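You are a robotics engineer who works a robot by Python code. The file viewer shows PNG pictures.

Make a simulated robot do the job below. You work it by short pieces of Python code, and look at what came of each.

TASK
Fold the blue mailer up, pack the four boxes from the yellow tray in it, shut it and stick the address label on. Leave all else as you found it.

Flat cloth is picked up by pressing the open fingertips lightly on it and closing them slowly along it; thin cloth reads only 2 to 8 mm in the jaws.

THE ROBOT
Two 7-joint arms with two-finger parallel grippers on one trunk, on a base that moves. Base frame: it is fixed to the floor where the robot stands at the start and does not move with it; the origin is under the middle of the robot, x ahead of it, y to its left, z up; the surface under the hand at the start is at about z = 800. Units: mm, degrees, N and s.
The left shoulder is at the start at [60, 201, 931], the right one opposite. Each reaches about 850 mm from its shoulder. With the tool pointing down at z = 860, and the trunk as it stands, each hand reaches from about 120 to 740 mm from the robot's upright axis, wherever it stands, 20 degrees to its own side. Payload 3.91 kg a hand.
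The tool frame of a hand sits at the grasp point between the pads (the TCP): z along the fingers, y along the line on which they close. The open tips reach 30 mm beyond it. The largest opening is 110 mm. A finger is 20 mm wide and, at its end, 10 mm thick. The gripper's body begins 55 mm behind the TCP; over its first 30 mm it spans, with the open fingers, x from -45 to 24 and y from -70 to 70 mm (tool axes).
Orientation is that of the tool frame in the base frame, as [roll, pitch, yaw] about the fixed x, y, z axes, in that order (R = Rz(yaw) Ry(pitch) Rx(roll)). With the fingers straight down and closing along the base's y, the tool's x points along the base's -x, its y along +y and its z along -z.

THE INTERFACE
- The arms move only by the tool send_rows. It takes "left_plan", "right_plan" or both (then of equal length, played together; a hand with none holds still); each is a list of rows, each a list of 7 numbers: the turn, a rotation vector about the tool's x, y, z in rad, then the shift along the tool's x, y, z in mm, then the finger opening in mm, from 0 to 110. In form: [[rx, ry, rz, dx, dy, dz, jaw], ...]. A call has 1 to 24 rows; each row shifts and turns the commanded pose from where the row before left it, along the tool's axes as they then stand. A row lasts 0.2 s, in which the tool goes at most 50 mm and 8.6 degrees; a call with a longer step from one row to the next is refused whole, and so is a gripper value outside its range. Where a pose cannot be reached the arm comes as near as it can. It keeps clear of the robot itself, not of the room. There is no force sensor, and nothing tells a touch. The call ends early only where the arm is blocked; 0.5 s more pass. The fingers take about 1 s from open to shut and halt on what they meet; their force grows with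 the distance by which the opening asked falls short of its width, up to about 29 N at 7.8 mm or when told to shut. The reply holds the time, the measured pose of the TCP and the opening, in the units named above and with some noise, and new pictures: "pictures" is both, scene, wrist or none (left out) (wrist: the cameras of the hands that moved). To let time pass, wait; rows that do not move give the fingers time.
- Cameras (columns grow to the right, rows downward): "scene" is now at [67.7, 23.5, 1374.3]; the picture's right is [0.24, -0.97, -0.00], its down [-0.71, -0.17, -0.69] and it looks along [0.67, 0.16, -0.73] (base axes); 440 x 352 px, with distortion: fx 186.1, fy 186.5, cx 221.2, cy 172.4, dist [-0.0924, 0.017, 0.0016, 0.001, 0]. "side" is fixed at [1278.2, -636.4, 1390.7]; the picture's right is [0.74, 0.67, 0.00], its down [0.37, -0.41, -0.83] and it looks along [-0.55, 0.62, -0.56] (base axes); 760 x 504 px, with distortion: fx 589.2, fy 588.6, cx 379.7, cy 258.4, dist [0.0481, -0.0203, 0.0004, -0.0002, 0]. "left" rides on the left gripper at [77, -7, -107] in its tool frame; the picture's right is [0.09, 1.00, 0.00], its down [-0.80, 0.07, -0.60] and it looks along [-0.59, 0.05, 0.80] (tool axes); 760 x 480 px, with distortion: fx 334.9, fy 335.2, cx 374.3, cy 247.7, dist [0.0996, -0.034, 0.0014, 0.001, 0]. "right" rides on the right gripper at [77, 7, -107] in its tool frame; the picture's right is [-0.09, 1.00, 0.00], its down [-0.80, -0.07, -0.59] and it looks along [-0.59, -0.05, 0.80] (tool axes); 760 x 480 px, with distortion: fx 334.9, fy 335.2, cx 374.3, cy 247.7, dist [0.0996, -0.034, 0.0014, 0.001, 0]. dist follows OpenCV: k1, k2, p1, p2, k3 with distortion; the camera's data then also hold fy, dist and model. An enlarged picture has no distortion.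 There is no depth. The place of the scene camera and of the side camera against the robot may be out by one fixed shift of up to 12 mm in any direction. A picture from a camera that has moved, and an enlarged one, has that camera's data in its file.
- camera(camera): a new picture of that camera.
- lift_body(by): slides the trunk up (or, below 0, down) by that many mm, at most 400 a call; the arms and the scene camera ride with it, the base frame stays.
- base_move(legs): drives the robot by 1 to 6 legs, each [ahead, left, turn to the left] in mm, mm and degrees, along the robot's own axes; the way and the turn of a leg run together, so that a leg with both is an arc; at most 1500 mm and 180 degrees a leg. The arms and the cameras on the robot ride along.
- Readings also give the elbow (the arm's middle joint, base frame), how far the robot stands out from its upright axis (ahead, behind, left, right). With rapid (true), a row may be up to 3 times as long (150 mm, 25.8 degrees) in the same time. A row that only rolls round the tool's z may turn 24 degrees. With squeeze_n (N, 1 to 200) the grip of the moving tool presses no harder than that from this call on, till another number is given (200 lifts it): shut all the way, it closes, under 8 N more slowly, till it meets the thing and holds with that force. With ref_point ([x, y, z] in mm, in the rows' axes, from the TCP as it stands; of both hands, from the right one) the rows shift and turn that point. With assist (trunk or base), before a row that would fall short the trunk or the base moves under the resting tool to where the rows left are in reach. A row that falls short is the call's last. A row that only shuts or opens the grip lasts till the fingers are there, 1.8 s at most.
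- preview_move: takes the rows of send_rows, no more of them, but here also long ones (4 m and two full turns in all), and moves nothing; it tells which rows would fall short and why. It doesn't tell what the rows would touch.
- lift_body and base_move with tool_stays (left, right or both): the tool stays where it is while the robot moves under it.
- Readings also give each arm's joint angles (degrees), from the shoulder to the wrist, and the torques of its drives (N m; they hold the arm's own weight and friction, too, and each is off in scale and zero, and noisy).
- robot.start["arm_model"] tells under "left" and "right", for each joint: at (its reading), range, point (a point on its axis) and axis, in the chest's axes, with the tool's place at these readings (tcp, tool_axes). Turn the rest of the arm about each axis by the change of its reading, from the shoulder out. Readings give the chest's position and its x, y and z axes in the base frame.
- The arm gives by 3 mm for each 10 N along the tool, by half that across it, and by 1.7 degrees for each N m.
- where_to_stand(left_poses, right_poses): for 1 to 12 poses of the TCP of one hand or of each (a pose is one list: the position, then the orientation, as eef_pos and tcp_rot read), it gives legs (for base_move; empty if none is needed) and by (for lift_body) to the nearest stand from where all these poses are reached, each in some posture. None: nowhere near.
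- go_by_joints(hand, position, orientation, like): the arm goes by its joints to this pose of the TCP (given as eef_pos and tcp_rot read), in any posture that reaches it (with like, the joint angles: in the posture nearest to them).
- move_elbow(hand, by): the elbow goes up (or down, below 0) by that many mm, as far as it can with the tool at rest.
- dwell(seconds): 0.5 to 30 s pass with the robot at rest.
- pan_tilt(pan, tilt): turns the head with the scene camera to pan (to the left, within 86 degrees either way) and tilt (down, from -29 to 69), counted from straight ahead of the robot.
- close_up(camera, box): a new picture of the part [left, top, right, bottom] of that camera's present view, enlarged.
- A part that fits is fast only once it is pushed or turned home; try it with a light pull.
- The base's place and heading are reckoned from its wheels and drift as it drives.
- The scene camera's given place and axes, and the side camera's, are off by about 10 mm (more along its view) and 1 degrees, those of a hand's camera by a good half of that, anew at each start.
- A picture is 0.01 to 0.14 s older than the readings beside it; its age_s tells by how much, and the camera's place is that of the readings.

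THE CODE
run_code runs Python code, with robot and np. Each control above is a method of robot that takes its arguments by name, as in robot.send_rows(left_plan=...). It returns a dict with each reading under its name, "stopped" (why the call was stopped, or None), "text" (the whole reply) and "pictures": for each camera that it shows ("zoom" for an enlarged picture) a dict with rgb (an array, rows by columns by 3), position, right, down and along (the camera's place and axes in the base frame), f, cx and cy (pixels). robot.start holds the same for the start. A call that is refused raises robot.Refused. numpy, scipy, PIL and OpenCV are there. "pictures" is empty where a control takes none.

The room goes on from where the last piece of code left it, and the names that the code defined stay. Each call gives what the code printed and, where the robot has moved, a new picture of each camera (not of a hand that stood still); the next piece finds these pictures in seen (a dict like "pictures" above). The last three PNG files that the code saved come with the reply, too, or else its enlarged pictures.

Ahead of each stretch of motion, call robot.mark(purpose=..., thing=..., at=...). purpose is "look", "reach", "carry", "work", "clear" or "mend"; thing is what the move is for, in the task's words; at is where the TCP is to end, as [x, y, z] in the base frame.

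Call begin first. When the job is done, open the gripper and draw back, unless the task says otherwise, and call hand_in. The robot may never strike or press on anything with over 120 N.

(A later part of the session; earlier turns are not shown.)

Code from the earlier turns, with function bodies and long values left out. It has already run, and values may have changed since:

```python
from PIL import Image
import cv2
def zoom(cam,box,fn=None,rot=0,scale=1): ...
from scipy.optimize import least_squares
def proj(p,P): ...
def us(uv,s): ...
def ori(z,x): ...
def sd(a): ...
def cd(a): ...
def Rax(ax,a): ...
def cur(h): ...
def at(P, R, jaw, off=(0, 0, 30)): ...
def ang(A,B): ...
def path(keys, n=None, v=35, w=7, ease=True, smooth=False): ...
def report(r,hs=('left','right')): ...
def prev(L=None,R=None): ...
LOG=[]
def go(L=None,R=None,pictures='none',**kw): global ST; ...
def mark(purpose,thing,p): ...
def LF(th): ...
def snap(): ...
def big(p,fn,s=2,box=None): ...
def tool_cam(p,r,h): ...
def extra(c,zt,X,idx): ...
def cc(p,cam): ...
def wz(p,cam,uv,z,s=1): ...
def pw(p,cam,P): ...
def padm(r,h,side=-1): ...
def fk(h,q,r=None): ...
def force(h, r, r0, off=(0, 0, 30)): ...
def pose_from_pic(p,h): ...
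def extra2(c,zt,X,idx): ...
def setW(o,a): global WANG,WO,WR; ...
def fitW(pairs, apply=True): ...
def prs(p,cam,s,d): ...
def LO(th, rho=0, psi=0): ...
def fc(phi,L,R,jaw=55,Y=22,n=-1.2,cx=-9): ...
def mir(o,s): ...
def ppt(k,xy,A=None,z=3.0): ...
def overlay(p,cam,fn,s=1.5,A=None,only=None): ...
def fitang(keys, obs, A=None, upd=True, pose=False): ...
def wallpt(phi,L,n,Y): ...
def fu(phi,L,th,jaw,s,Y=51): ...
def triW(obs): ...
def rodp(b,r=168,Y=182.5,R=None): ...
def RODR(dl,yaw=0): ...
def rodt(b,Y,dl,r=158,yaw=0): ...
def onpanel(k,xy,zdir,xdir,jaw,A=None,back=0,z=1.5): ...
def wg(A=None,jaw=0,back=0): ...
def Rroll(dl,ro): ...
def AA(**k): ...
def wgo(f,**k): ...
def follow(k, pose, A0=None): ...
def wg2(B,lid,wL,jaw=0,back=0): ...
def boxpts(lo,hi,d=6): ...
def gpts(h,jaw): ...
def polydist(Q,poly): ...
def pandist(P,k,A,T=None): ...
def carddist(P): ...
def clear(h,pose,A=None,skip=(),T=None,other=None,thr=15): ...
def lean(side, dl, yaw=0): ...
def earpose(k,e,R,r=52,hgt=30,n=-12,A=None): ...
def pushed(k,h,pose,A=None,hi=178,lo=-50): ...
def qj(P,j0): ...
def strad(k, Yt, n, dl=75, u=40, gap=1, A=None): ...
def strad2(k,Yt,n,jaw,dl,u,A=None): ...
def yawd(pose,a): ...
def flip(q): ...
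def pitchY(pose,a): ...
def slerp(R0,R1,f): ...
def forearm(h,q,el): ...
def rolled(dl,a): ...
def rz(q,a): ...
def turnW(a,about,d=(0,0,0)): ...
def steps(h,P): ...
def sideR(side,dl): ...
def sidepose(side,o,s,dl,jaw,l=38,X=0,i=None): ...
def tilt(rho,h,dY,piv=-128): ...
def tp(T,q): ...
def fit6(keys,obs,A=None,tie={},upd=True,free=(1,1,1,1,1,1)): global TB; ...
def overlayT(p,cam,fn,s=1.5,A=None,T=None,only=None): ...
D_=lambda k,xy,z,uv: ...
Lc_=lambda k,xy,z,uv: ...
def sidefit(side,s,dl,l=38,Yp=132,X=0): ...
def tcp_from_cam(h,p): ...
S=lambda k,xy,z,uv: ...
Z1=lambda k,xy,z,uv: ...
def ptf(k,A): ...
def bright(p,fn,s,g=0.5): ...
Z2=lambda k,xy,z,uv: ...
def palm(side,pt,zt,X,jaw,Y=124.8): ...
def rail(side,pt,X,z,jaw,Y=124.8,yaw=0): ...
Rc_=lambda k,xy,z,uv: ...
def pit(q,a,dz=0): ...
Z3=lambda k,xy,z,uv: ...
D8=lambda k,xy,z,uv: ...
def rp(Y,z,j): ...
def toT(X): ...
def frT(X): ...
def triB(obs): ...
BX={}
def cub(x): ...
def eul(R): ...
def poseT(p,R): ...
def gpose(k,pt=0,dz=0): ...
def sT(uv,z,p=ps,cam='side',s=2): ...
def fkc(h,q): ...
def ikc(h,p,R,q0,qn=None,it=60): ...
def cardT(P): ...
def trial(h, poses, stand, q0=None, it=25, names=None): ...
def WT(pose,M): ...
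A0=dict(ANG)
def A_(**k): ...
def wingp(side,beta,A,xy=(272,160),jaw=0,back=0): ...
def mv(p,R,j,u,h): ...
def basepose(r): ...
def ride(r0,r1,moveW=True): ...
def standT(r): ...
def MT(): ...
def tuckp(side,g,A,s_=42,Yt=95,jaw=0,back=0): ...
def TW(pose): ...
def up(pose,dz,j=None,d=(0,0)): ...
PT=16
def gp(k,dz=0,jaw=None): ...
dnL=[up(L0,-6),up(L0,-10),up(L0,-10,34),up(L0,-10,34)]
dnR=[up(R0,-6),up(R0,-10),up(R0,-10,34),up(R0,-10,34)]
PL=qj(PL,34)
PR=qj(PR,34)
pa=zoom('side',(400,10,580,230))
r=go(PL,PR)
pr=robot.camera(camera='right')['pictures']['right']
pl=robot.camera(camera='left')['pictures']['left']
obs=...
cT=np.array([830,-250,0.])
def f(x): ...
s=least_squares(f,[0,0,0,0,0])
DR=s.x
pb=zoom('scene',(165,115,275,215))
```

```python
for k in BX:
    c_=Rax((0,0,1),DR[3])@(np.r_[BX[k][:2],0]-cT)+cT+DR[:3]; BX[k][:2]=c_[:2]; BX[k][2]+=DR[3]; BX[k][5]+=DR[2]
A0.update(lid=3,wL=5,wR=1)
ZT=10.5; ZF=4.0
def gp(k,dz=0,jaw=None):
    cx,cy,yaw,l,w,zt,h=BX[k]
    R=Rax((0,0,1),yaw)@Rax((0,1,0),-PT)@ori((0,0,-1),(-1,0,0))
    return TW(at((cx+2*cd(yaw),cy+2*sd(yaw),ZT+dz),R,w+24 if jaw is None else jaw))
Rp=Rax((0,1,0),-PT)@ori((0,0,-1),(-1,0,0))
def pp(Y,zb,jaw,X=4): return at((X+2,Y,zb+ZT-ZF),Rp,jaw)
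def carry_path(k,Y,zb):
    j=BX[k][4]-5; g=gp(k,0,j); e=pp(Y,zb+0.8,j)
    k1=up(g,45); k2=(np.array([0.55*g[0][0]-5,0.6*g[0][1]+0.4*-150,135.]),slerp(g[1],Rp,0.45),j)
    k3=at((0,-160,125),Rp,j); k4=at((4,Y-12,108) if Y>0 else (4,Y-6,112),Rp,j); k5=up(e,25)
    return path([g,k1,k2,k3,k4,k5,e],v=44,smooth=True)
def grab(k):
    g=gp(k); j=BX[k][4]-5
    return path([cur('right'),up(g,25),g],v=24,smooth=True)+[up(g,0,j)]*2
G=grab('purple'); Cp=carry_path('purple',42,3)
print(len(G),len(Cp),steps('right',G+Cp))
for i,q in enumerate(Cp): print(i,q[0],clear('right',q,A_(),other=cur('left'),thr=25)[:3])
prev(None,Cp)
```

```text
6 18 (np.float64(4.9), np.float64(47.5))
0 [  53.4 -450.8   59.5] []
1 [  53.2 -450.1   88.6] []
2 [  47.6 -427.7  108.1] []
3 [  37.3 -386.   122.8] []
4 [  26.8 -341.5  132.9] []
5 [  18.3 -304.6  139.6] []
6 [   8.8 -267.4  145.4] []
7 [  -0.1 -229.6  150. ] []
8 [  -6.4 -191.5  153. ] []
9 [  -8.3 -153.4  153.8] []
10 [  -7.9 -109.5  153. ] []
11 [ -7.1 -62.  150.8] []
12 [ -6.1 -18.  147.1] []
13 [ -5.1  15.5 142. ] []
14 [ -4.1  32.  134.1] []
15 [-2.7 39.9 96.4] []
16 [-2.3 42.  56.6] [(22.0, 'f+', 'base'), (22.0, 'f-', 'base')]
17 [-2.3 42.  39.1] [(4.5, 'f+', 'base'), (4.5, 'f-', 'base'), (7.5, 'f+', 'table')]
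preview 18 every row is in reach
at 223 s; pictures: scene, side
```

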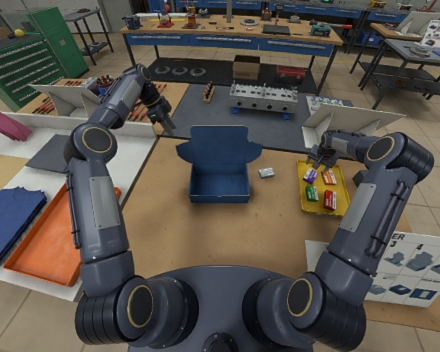

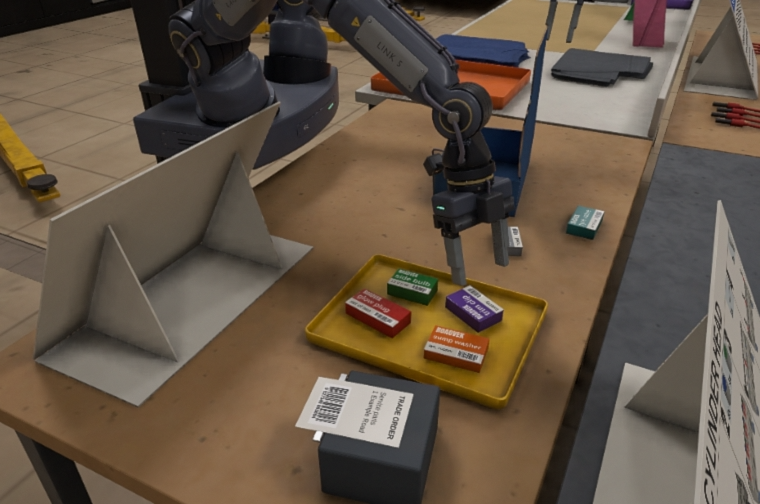

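```python
def carry_path(k,Y,zb):
    j=BX[k][4]-5; g=gp(k,0,j); e=pp(Y,zb+0.8,j)
    k1=up(g,45); k2=(np.array([0.55*g[0][0]-5,0.6*g[0][1]+0.4*-150,135.]),slerp(g[1],Rp,0.45),j)
    k3=at((0,-160,125),Rp,j); k4=at((4,Y-12,108) if Y>0 else (4,Y-6,112),Rp,j); k5=up(e,25)
    return path([g,k1,k2,k3,k4,k5,up(e,5)],v=44,smooth=True)+[e]
def pack(k,name,Y,zb):
    G=grab(k); Cp=carry_path(k,Y,zb)
    mark('reach',name,G[-1][0]); r=go(R=G)
    if r['stopped'] or abs(r['right_gripper_width']-BX[k][4])>3.5: print('check grasp'); return r
    mark('carry',name+': pack it in the mailer',Cp[-1][0]); r=go(R=Cp); return r
r=pack('purple','purple box from the yellow tray',42,3)
pl=zoom('left',(160,10,400,250)); bright(pl,'a.png',2,0.6)
```

```text
left tcp [101.3 196.6 289.2] err [-1.3  0.7  0.2] rot err [-0.1 -0.1  0.5] jaw 34.1 q [  7  60  24  30 -20  95 -84] tau [ -7.  -19.4   2.3  -4.6   0.4   0.1   0. ]
right tcp [  53.7 -450.9   38.8] err [ 0.3 -0.1 -0.5] rot err [ 0.  -0.3 -0.2] jaw 48.9 q [ 24  60  -1  66 -36  35  38] tau [ -5.7 -17.6   2.   -5.3  -0.1  -0.2   0.2]
t 225.6 chest z 1122.3 stopped None
left tcp [102.9 198.9 288.1] err [ 0.3  3.  -0.9] rot err [-0.1 -0.1  0.5] jaw 34.1 q [  7  60  24  30 -20  95 -84] tau [ -7.1 -19.3   2.4  -4.6   0.4   0.1   0. ]
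right tcp [-1.3 42.4 37.9] err [ 0.9  0.4 -1.2] rot err [ 0.2 -0.2  0.2] jaw 48.9 q [-25  72   0  79 -50  32  66] tau [ -5.3 -17.2   2.1  -4.1  -0.2  -0.2   0.1]
t 230.3 chest z 1124.4 stopped None
at 230 s; pictures: scene, right, side, a.png
```

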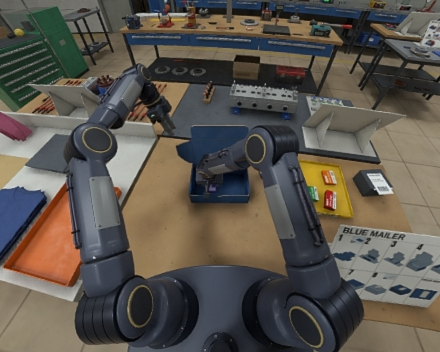

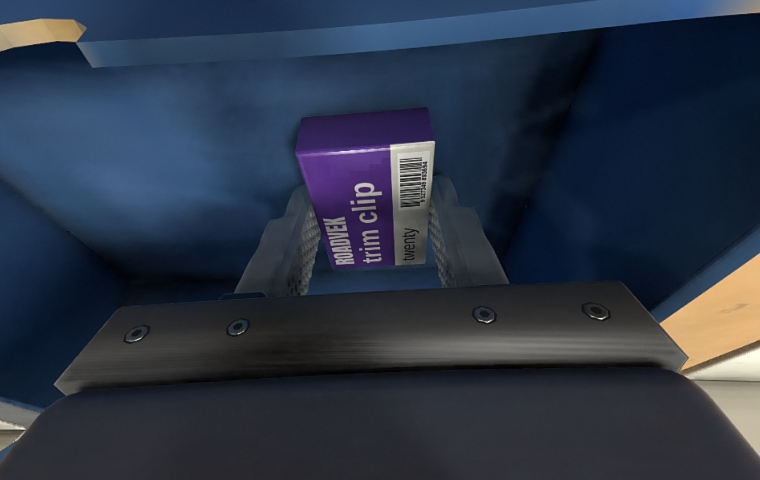

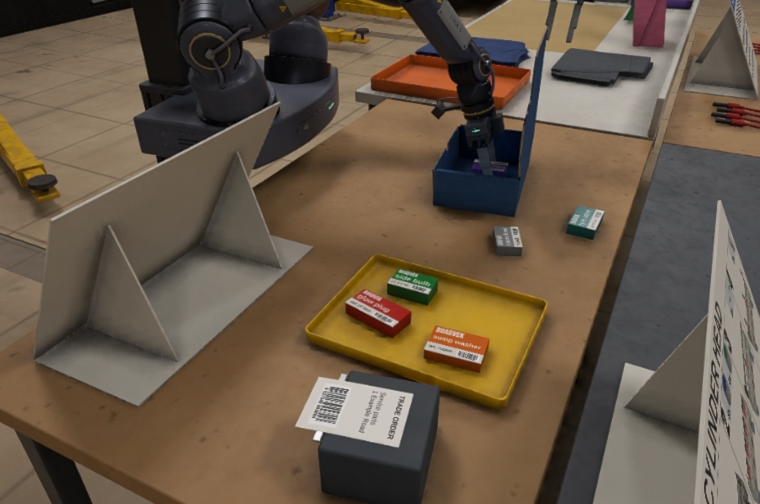

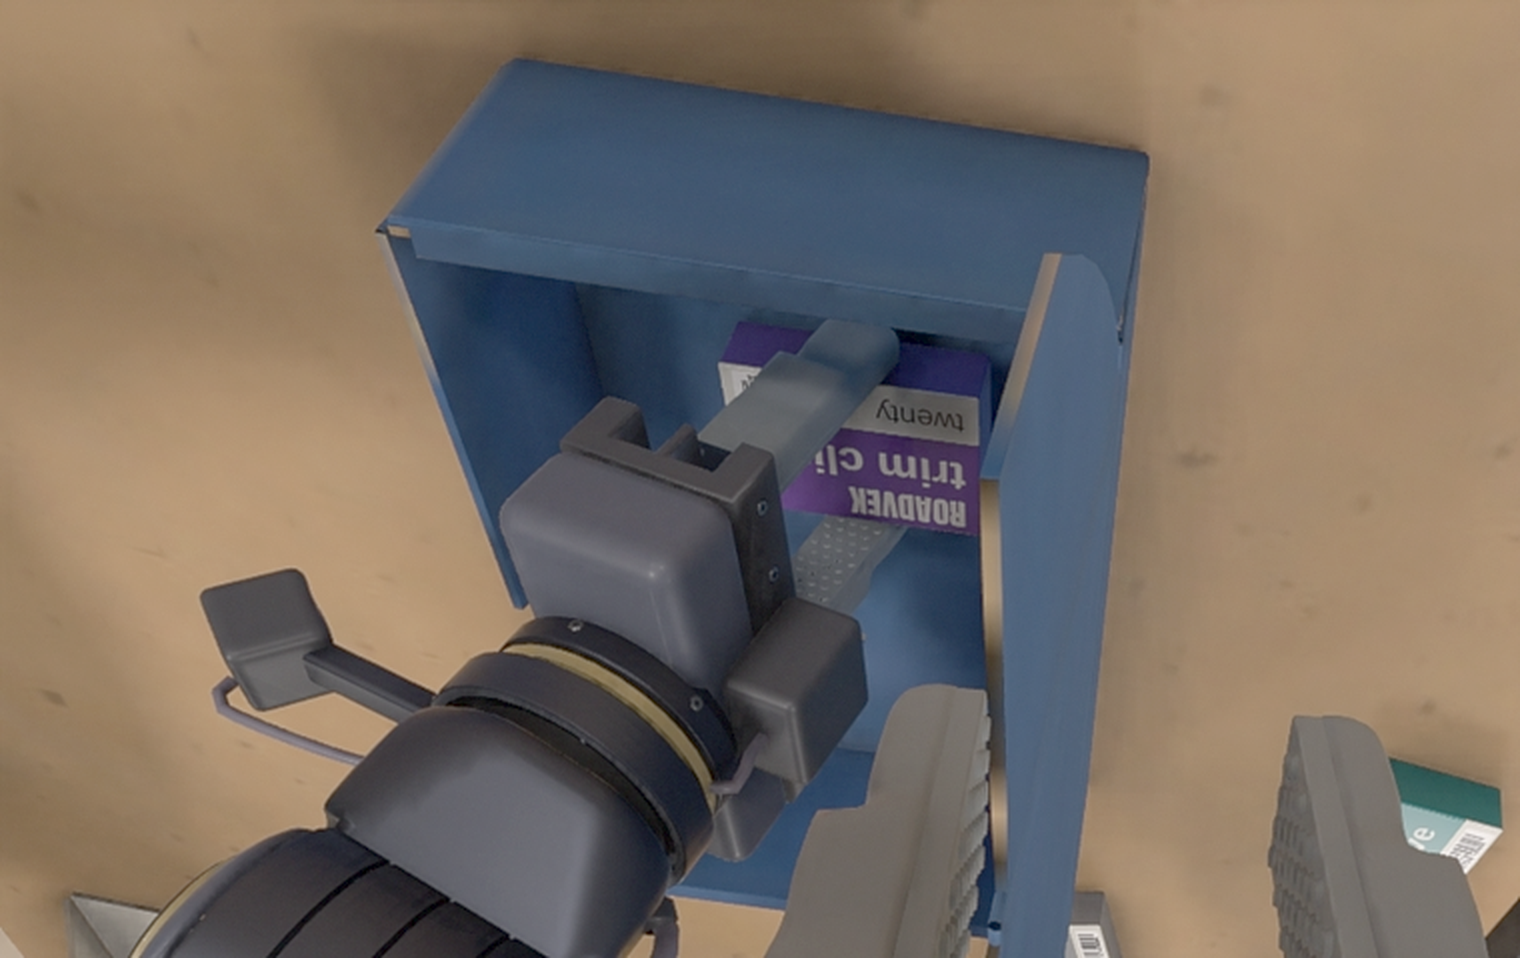

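```python
def back_path(k,kprev):
    c=cur('right'); jo=c[2]+5+16; Y=c[0][1]; g=gp(k,55)
    o=[up(c,0,jo)]
    k1=at((4,Y-4,95),Rp,jo); k2=at((0,min(Y-45,-70),116),Rp,jo); k3=at((0,-190,118),slerp(Rp,g[1],0.2),jo)
    return o+qj(path([o[0],k1,k2,k3,g],v=46,smooth=True),jo)
def armcard(r,h='right'):
    pts=fk(h,r[h+'_joint angles'],r)[0]
    arm=np.vstack([np.linspace(pts[1],pts[3],20),np.linspace(pts[3],pts[5],20)]); return round(float(carddist(arm).min()-55))
Bp=back_path('orange','purple'); print(len(Bp),steps('right',Bp))
print([clear('right',q,A_(),thr=14)[:1] for q in Bp])
mark('reach','orange box in the yellow tray',Bp[-1][0]); r=go(R=Bp,pictures='wrist'); print(toT(r['right_elbow']),armcard(r))
pr=r['pictures']['right']
def drawbox(p,cam,k,fn):
    im=p['rgb'].copy(); im=np.array(Image.fromarray(im).resize((im.shape[1]*2,im.shape[0]*2),Image.LANCZOS))
    uv=(proj(cc(p,cam),frT(cub(BX[k][:6])))+0.5)*2-0.5
    cv2.polylines(im,[np.round(uv).astype(np.int32)],True,(0,255,255),1,cv2.LINE_AA); Image.fromarray(im).save(fn)
drawbox(pr,'right','orange','a.png')
```

```text
19 (np.float64(0.3), np.float64(51.2))
[[(4.5, 'f+', 'base')], [], [], [], [], [], [], [], [], [], [], [], [], [], [], [], [], [], []]
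Traceback (most recent call last):
  File "code171", line 11, in <module>
    mark('reach','orange box in the yellow tray',Bp[-1][0]); r=go(R=Bp,pictures='wrist'); print(toT(r['right_elbow']),armcard(r))
                                                               ~~^^^^^^^^^^^^^^^^^^^^^^^
  File "code13", line 62, in go
    r=robot.send_rows(pictures=pictures,**a,**kw); ST=r
Refused: row 6 steps farther than a row can; nothing moved
at 230 s; pictures: scene, side
```

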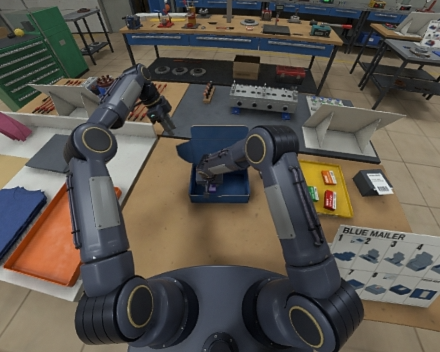

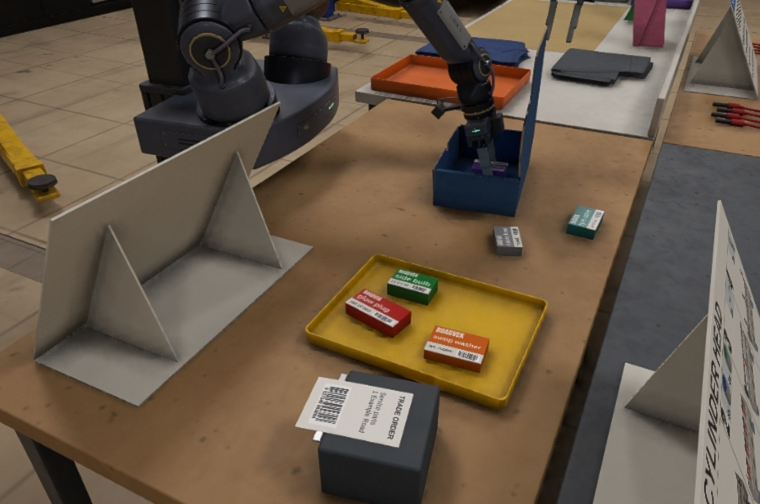

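```python
def spath(keys,v=46,w=8.0,n=None):
    P=path(keys,n=n,v=v,w=w,smooth=True); n=len(P)
    while True:
        a=[keys[0]]+P
        if max(np.linalg.norm(x[0]-y[0]) for x,y in zip(a,a[1:]))<=min(48.5,v*1.1) and max(ang(x[1],y[1]) for x,y in zip(a,a[1:]))<=8.4: return P
        n+=1; P=path(keys,n=n,v=v,w=w,smooth=True)
def carry_path(k,Y,zb):
    j=BX[k][4]-5; g=gp(k,0,j); e=pp(Y,zb+1.2,j)
    k1=up(g,45); k2=(np.array([0.55*g[0][0]-5,0.6*g[0][1]+0.4*-150,135.]),slerp(g[1],Rp,0.45),j)
    k3=at((0,-160,122),Rp,j); k4=at((4,Y-12,108) if Y>0 else (4,Y-10,110),Rp,j); k5=up(e,25)
    return spath([g,k1,k2,k3,k4,k5,up(e,5)])+[e]
def back_path(k,dz=55):
    c=cur('right'); jo=c[2]+5+16; Y=c[0][1]; g=gp(k,dz)
    o=[up(c,0,jo)]
    k1=at((4,Y-4,95),Rp,jo); k2=at((0,min(Y-45,-70),116),Rp,jo); k3=at((0,-190,118),slerp(Rp,g[1],0.2),jo)
    P=qj(spath([o[0],k1,k2,k3,g]),jo)
    return o+P
Bp=back_path('orange'); print(len(Bp),steps('right',Bp))
mark('reach','orange box in the yellow tray',Bp[-1][0]); r=go(R=Bp,pictures='wrist'); print(toT(r['right_elbow']),armcard(r))
pr=r['pictures']['right']
def drawbox(p,cam,k,fn):
    im=p['rgb'].copy(); im=np.array(Image.fromarray(im).resize((im.shape[1]*2,im.shape[0]*2),Image.LANCZOS))
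    uv=(proj(cc(p,cam),frT(cub(BX[k][:6])))+0.5)*2-0.5
    cv2.polylines(im,[np.round(uv).astype(np.int32)],True,(0,255,255),1,cv2.LINE_AA); Image.fromarray(im).save(fn)
drawbox(pr,'right','orange','a.png')
```

```text
20 (np.float64(0.3), np.float64(47.7))
left tcp [102.3 197.3 289.1] err [-0.3  1.4  0.1] rot err [-0.1 -0.1  0.5] jaw 34.1 q [  7  60  24  30 -20  95 -84] tau [ -6.8 -19.2   2.4  -4.7   0.4   0.1   0.1]
right tcp [  45.9 -549.3   94.2] err [ 1.  -1.2 -0.1] rot err [-0.1 -0.4  0.2] jaw 77.9 q [ 43  58  20  51 -32  49 -19] tau [ -5.3 -19.2   2.9  -5.5  -0.   -0.2   0.2]
t 235.8 chest z 1124.1 stopped None
[ 541.6 -271.8  423.3] 79
at 236 s; pictures: scene, right, side, a.png
```

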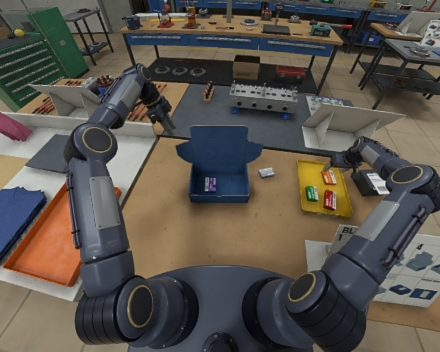

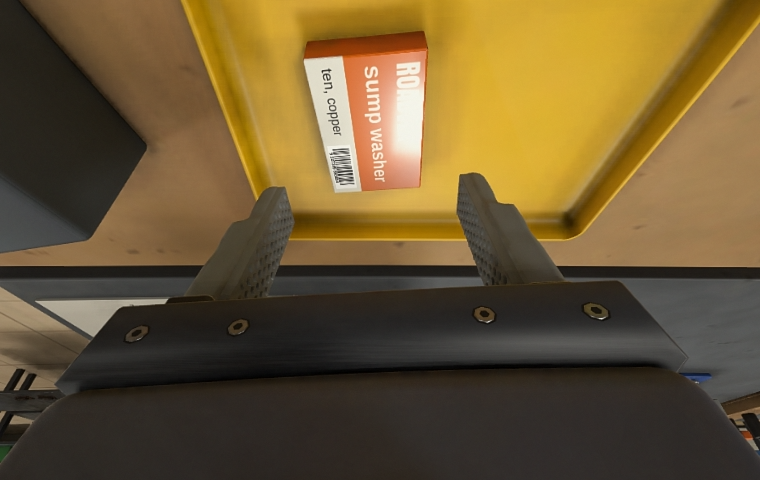

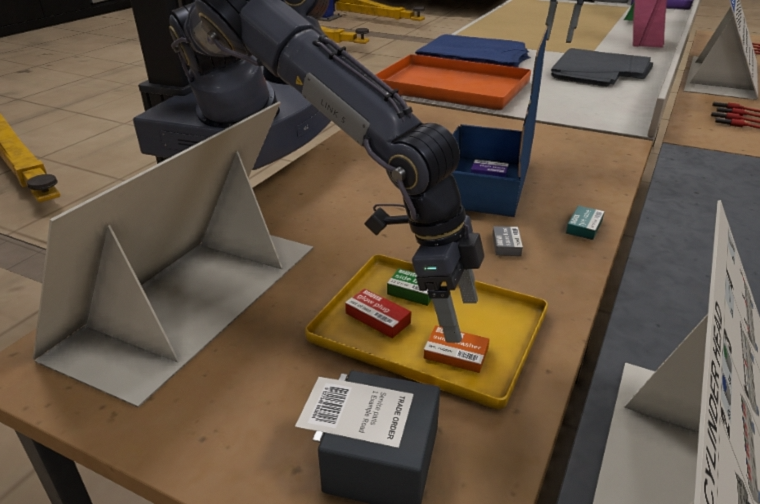

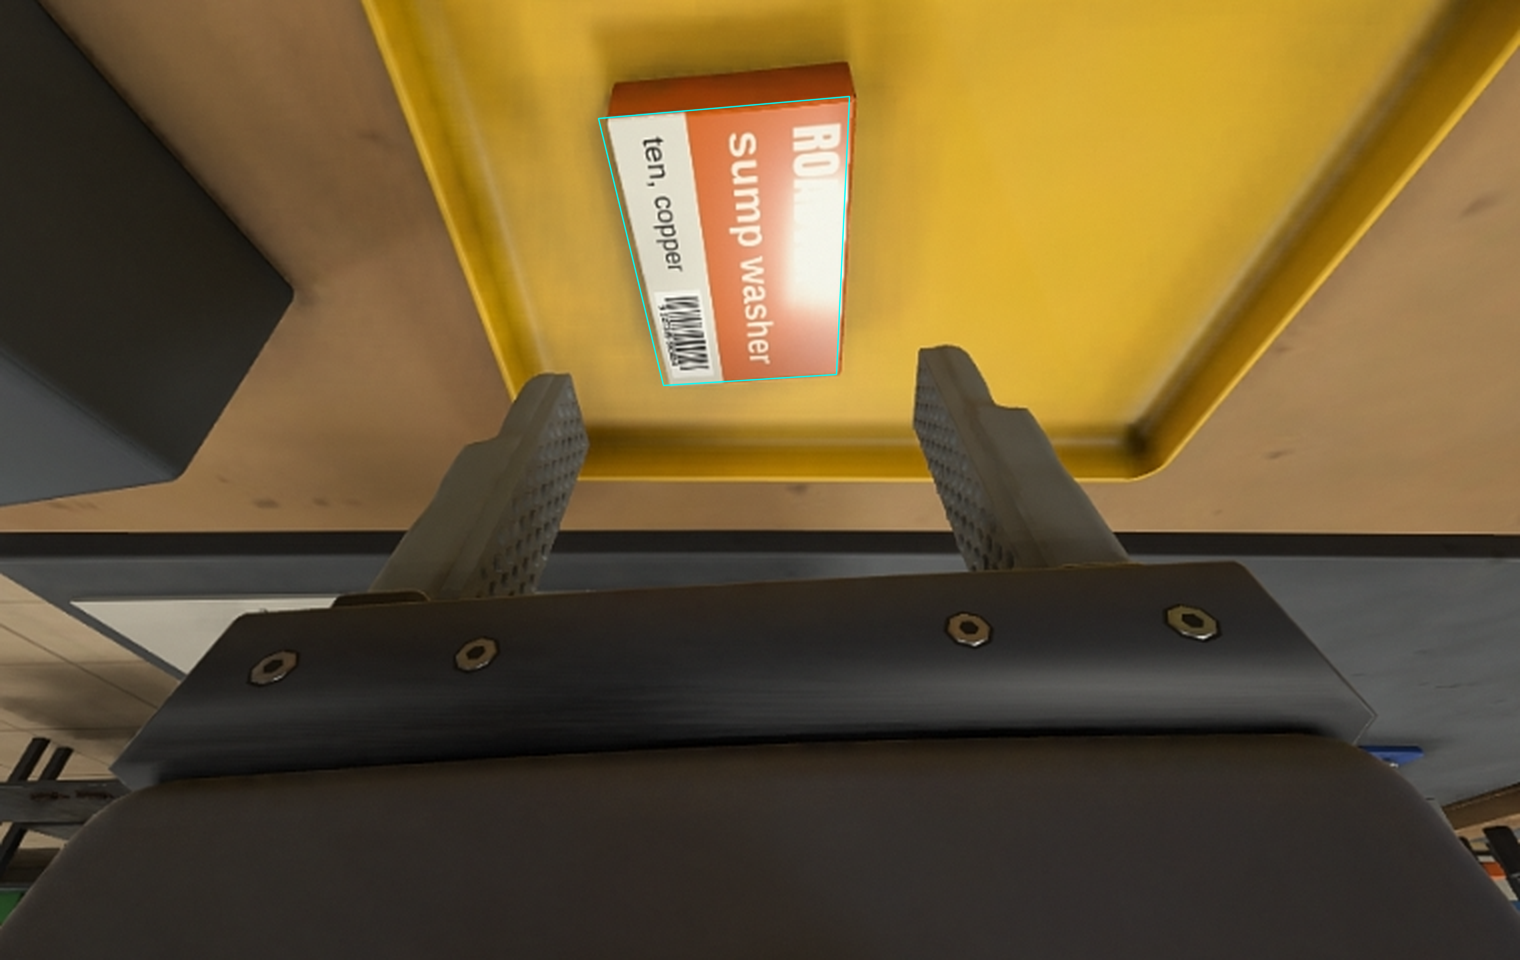

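```python
BX['orange'][1]+=0.5
r=pack('orange','orange box from the yellow tray',-42,3)
print(armcard(LOG[-2][2]))
pl=zoom('left',(160,10,400,250)); bright(pl,'a.png',1.5,0.6)
```

```text
left tcp [102.3 197.3 289.1] err [-0.3  1.4  0.1] rot err [-0.1 -0.1  0.5] jaw 34.1 q [  7  60  24  30 -20  95 -84] tau [ -6.9 -19.6   2.3  -4.5   0.4   0.1   0.1]
right tcp [  45.9 -548.    39.3] err [ 0.8 -0.3 -0. ] rot err [ 0.1 -0.2  0.1] jaw 54.5 q [ 43  64  19  49 -32  45 -20] tau [ -5.3 -19.4   3.   -5.4   0.1  -0.3   0.2]
t 238.1 chest z 1124.1 stopped None
left tcp [103.3 198.  290.1] err [0.7 2.  1.1] rot err [-0.1 -0.1  0.5] jaw 34.1 q [  7  60  24  30 -20  95 -84] tau [ -6.9 -19.5   2.4  -4.6   0.4   0.1   0. ]
right tcp [ -2.  -40.4  39.6] err [0.2 1.6 0.1] rot err [-0.1 -0.2  0. ] jaw 54.5 q [-18  66  -3  88 -54  26  63] tau [ -5.1 -15.3   1.9  -3.8  -0.2  -0.2   0.1]
t 243.2 chest z 1123.9 stopped None
54
at 243 s; pictures: scene, right, side, a.png
```

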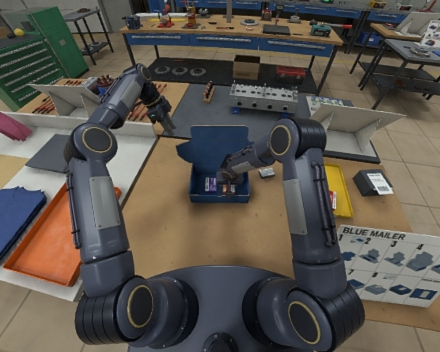

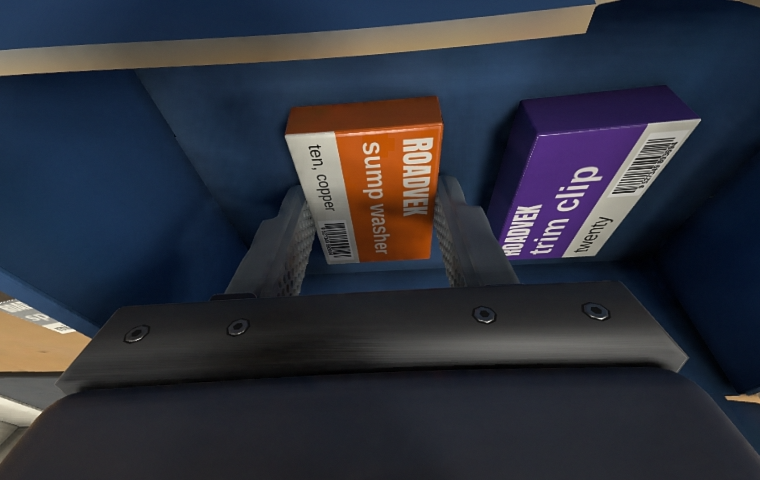

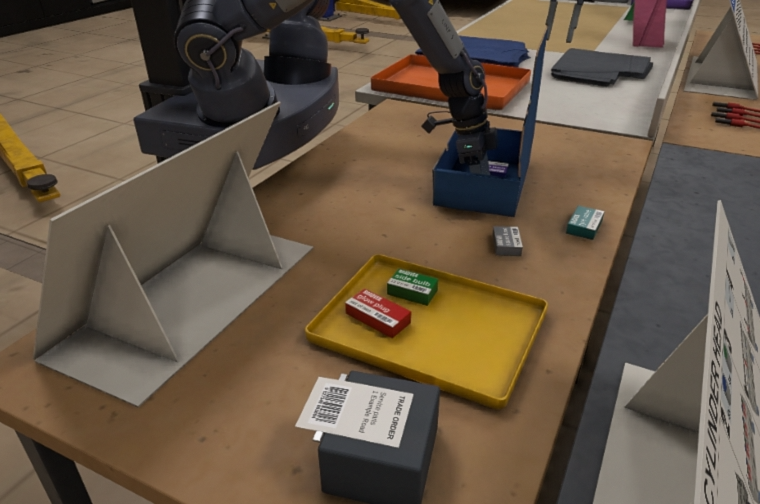

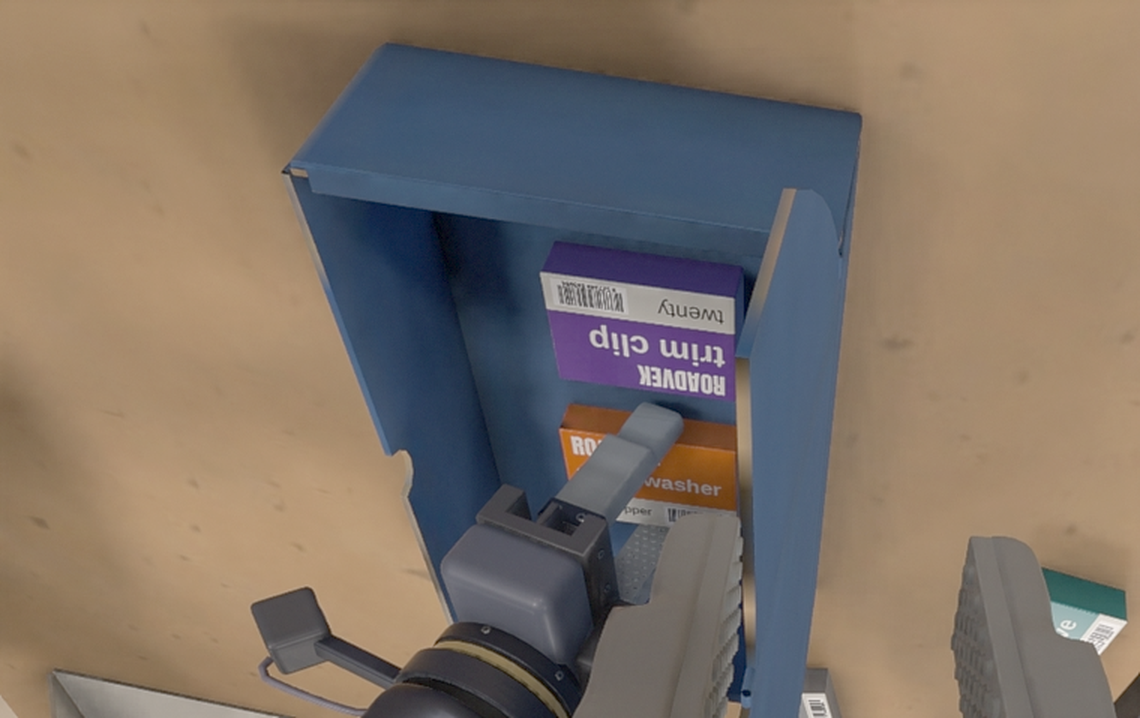

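```python
def fetch(k,name,Y,zb):
    c=cur('right'); jo=c[2]+5+16; Y0=c[0][1]; g=gp(k); j=BX[k][4]-5
    o=[up(c,0,jo)]
    k1=at((4,Y0-4,95),Rp,jo); k2=at((0,min(Y0-45,-70),116),Rp,jo); k3=at((-10,-190,116),slerp(Rp,g[1],0.3),jo)
    k4=up(g,62,None,(2,14)); k5=up(g,28)
    G=o+qj(spath([o[0],k1,k2,k3,k4,k5,up(g,4)]),jo)+[g]+[up(g,0,j)]*2
    print(len(G),steps('right',G),[q[2] for q in G][-6:])
    mark('reach',name,G[-1][0]); r=go(R=G); print('card',armcard(r))
    if r['stopped'] or abs(r['right_gripper_width']-BX[k][4])>3.5: print('check grasp'); return r
    Cp=carry_path(k,Y,zb)
    mark('carry',name+': pack it in the mailer',Cp[-1][0]); r=go(R=Cp); return r
r=fetch('green','green box from the yellow tray',42,23)
pl=zoom('left',(160,10,400,250)); bright(pl,'a.png',1.5,0.6)
```

```text
18 (np.float64(0.9), np.float64(47.2)) [70.44914632043239, 70.44914632043239, 70.44914632043239, 68.57851857922115, 39.578518579221154, 39.578518579221154]
left tcp [101.9 196.7 289.9] err [-0.7  0.8  0.9] rot err [-0.1 -0.1  0.5] jaw 34.1 q [  7  60  24  30 -20  95 -84] tau [ -6.8 -19.5   2.4  -4.6   0.4   0.1   0. ]
right tcp [ -49.6 -428.5   38.6] err [ 0.8 -0.  -0.7] rot err [-0.1 -0.3  0.1] jaw 43.6 q [ 36  47   6  93 -46  20  13] tau [ -4.6 -15.6   2.3  -3.3  -0.1  -0.3   0.2]
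t 249.6 chest z 1124.7 stopped None
card 84
left tcp [101.4 197.7 291.2] err [-1.2  1.8  2.2] rot err [-0.1 -0.1  0.5] jaw 34.1 q [  7  60  24  31 -20  94 -84] tau [ -7.  -19.    2.2  -5.    0.4   0.2   0. ]
right tcp [-1.6 44.4 59.5] err [ 0.6  2.4 -0. ] rot err [-0.2 -0.5  0.3] jaw 43.6 q [-25  70   2  79 -51  35  66] tau [ -5.  -15.8   2.   -4.1  -0.1  -0.2   0.2]
t 253.6 chest z 1125.3 stopped None
at 254 s; pictures: scene, right, side, a.png
```

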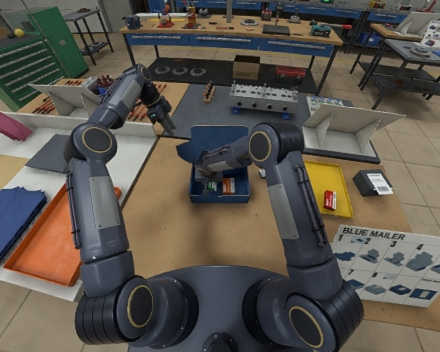

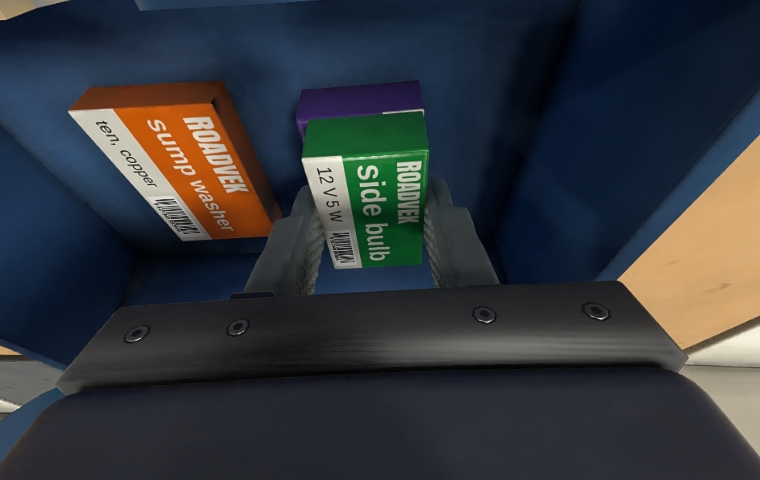

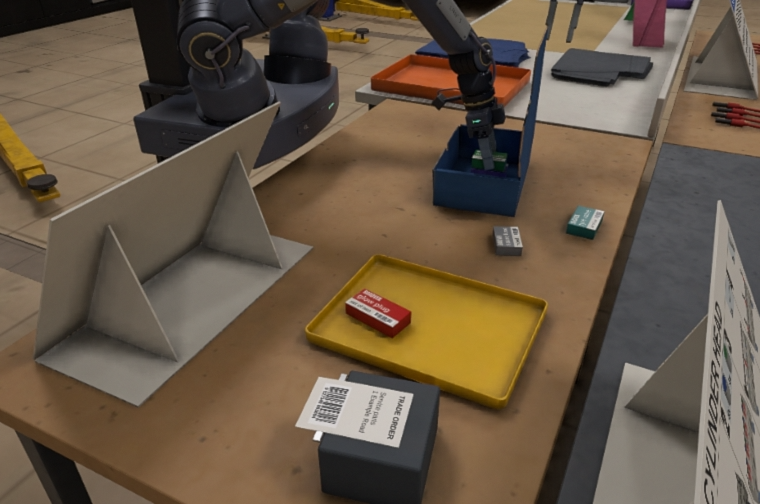

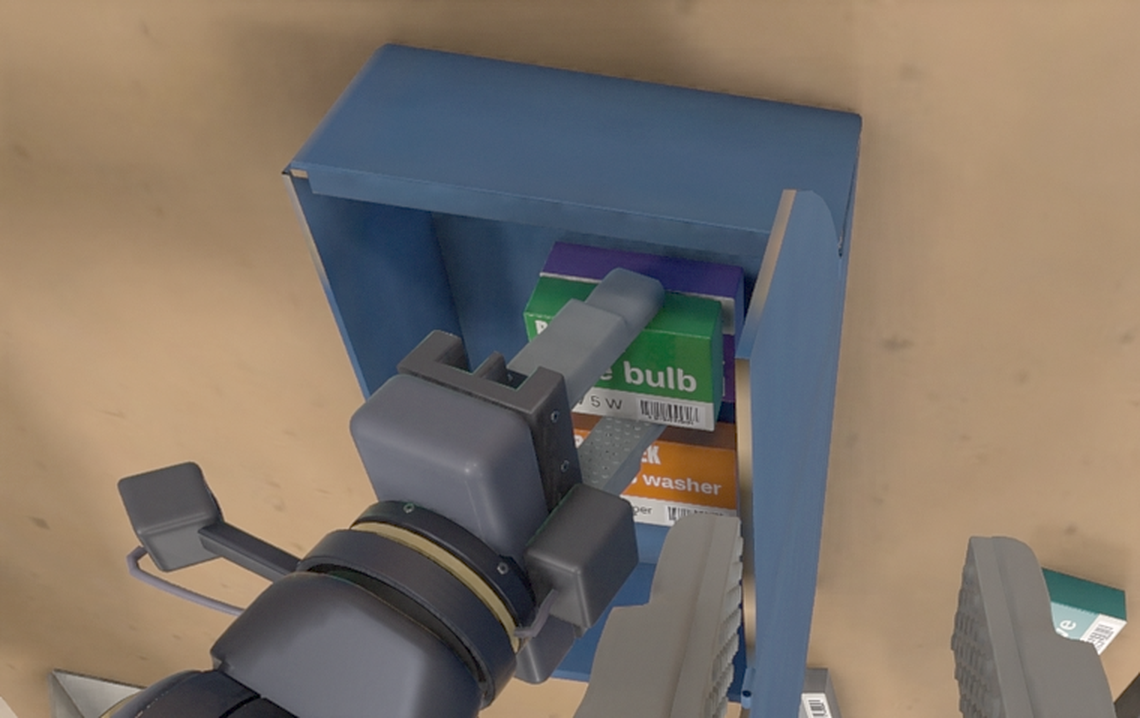

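```python
r=fetch('red','red box from the yellow tray',-42,18.5)
pl=zoom('left',(160,10,400,250)); bright(pl,'a.png',1.5,0.6)
```

```text
22 (np.float64(2.2), np.float64(47.6)) [68.5127726645515, 68.5127726645515, 68.5127726645515, 68.77454952123486, 39.77454952123485, 39.77454952123485]
left tcp [102.3 196.5 289.8] err [-0.3  0.6  0.8] rot err [-0.1 -0.1  0.5] jaw 34.1 q [  7  60  24  30 -20  94 -84] tau [ -6.9 -19.4   2.4  -4.7   0.4   0.1   0.1]
right tcp [ -81.2 -504.3   37.6] err [ 1.8  1.3 -1.7] rot err [ 0.1 -0.2  0.3] jaw 45.5 q [ 43  46   5  90 -39  20  13] tau [ -3.8 -14.7   1.9  -2.9  -0.   -0.2   0.2]
t 259.8 chest z 1124.9 stopped None
card 68
left tcp [102.3 198.3 289.2] err [-0.3  2.4  0.2] rot err [-0.1 -0.1  0.5] jaw 34.1 q [  7  60  24  31 -20  95 -84] tau [ -7.  -18.9   2.4  -4.8   0.4   0.1   0. ]
right tcp [ -1.1 -41.   56. ] err [1.2 1.  1. ] rot err [ 0.1 -0.3  0.1] jaw 45.5 q [-17  63  -1  88 -54  28  63] tau [ -5.4 -14.7   1.8  -4.1  -0.1  -0.1   0.2]
t 263.7 chest z 1125.3 stopped None
at 264 s; pictures: scene, right, side, a.png
```

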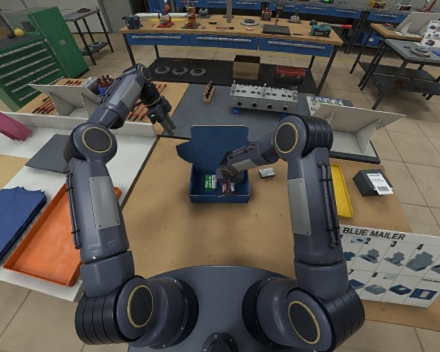

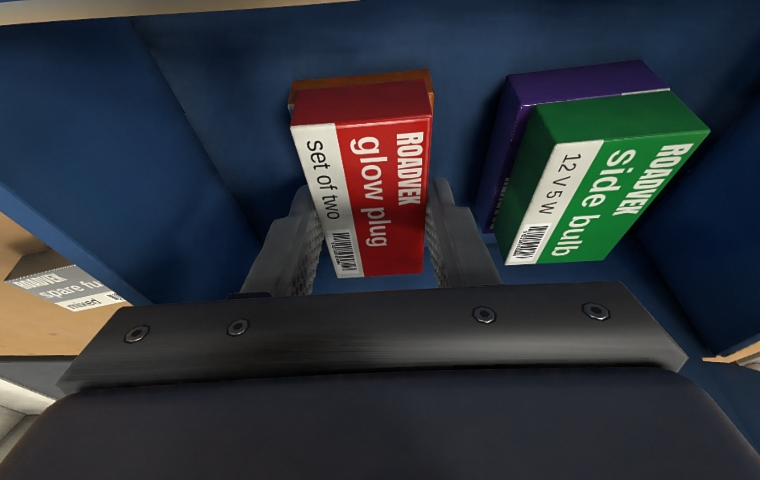

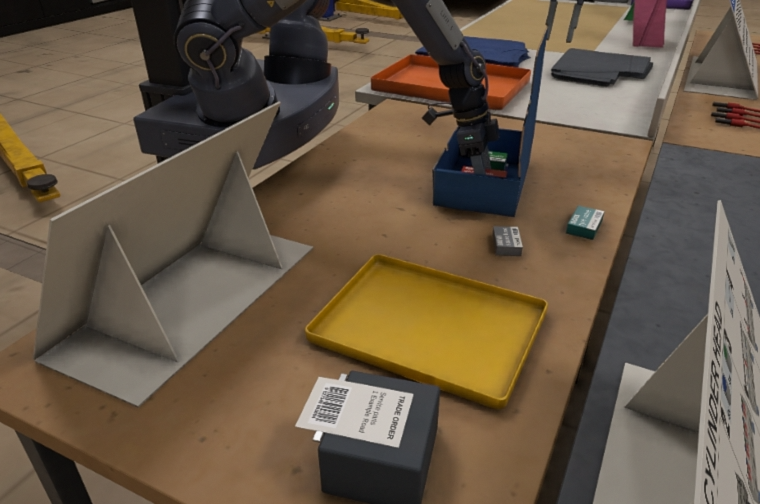

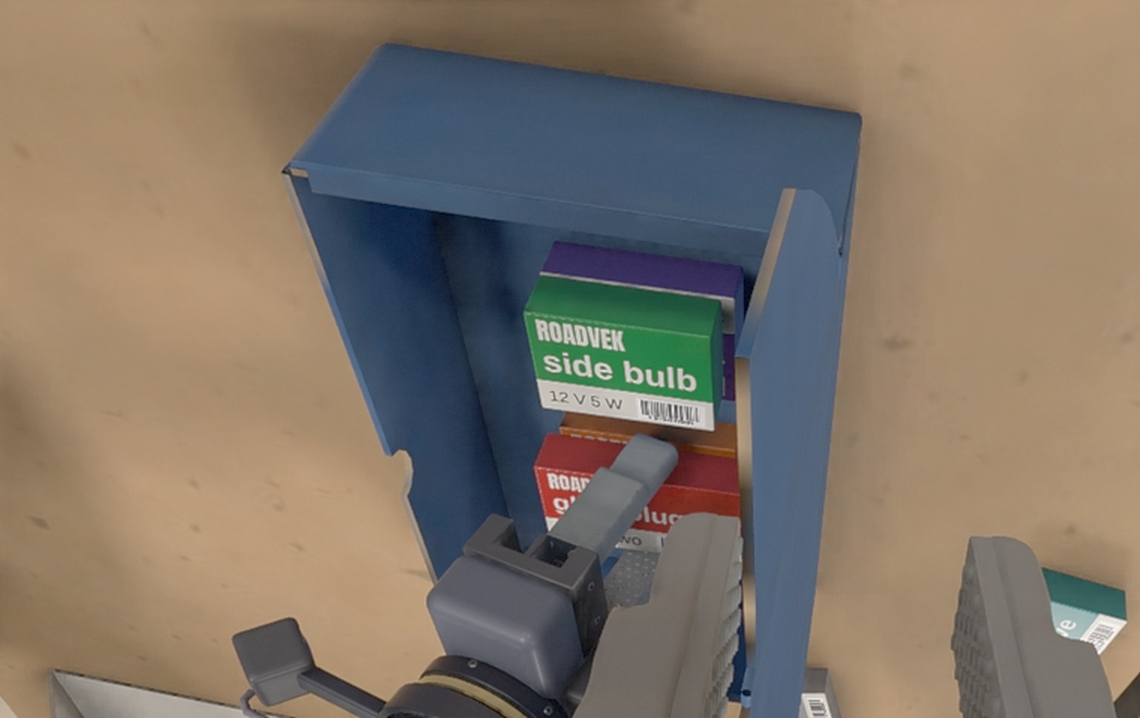

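```python
c=cur('right'); jo=60.
Aw=A_(B=88,lid=3,wL=5,wR=1)
Rw=wingp('R',20,Aw,jaw=36,back=55)
Rm=(np.array([5,-165,235.]),slerp(c[1],Rw[1],0.45),45.)
o=[up(c,-2.8),up(c,-2.8,jo)]
PR=o+qj(spath([o[1],up(c,75,jo,(-6,-6)),Rm,(np.array([45,-192,268.]),slerp(c[1],Rw[1],0.8),36.),Rw]),jo)
print(len(PR),steps('right',PR))
for i,q in enumerate(PR): print(i,q[0],q[2],clear('right',q,Aw,other=cur('left'),thr=25)[:3])
prev(None,PR)
```

```text
18 (np.float64(7.0), np.float64(38.4))
0 [ -2.3 -42.   52.2] 39.77454952123485 [(17.6, 'f+', 'base'), (17.6, 'f-', 'base'), (20.6, 'f+', 'table')]
1 [ -2.3 -42.   52.2] 60.0 [(17.6, 'f+', 'base'), (17.6, 'f-', 'base'), (20.6, 'f+', 'table')]
2 [ -4.3 -42.4  72.9] 60.0 []
3 [ -7.5 -45.3 111.1] 60.0 []
4 [ -8.2 -51.2 140.8] 60.0 []
5 [ -7.2 -67.2 164.7] 60.0 []
6 [ -5.4 -91.  185.6] 55.62155386256943 []
7 [  -2.9 -117.9  203.6] 52.28094064900822 []
8 [   0.2 -142.9  218.8] 48.83588371489214 []
9 [   3.7 -161.2  231.4] 48.83588371489214 []
10 [   8.3 -171.   241.8] 43.37769922173358 []
11 [  15.6 -179.4  251.4] 43.37769922173358 []
12 [  25.2 -186.3  259.5] 38.24100894104416 []
13 [  36.  -190.8  265.4] 38.24100894104416 []
14 [  47.2 -192.   268.3] 38.24100894104416 []
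15 [  60.1 -191.7  269.9] 38.24100894104416 []
16 [  73.4 -190.4  270.7] 38.24100894104416 []
17 [  80.5 -189.1  270.8] 38.24100894104416 []
preview 18 every row is in reach
at 264 s; pictures: scene, side
```

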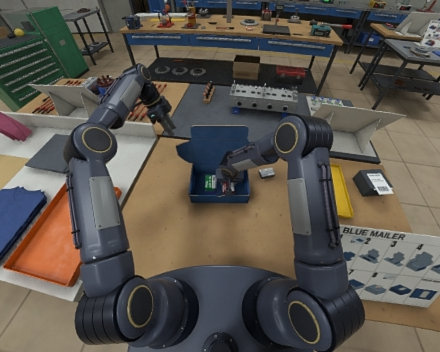

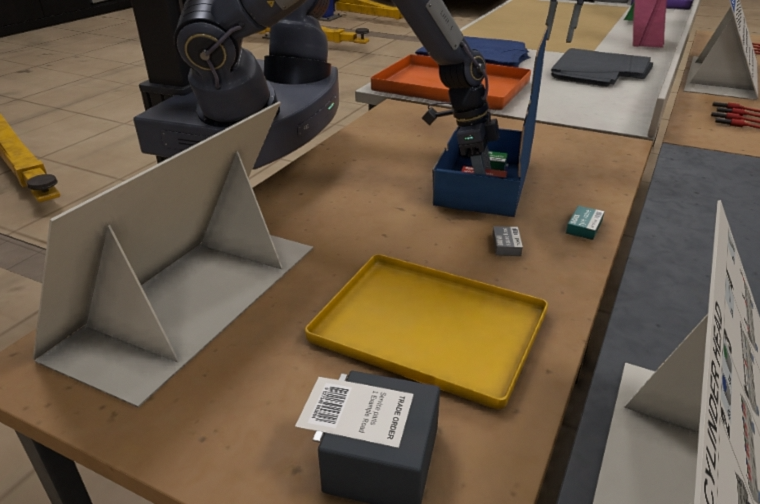

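```python
mark('reach','blue mailer: right wing of the lid',PR[-1][0])
r=go(R=PR)
pr=robot.camera(camera='right')['pictures']['right']; bright(pr,'a.png',2,0.6)
pl=robot.camera(camera='left')['pictures']['left']; bright(pl,'b.png',2,0.6)
pb=zoom('scene',(165,115,275,215)); bright(pb,'c.png',2.5,0.6)
pa=zoom('side',(400,10,580,230))
```

```text
left tcp [103.2 197.5 289. ] err [0.6 1.6 0. ] rot err [-0.1 -0.1  0.5] jaw 34.1 q [  7  60  24  31 -20  94 -84] tau [ -6.9 -19.8   2.4  -4.5   0.4   0.2   0.1]
right tcp [  80.6 -187.2  270.4] err [ 0.1  1.9 -0.4] rot err [ 0.2 -0.2  0. ] jaw 38.4 q [ 17  56  43  52 -35  81 -74] tau [ -5.6 -17.4   4.5  -4.5   0.3  -0.1   0.2]
t 268.1 chest z 1125.4 stopped None
at 268 s; pictures: scene, right, side, a.png, b.png, c.png
```

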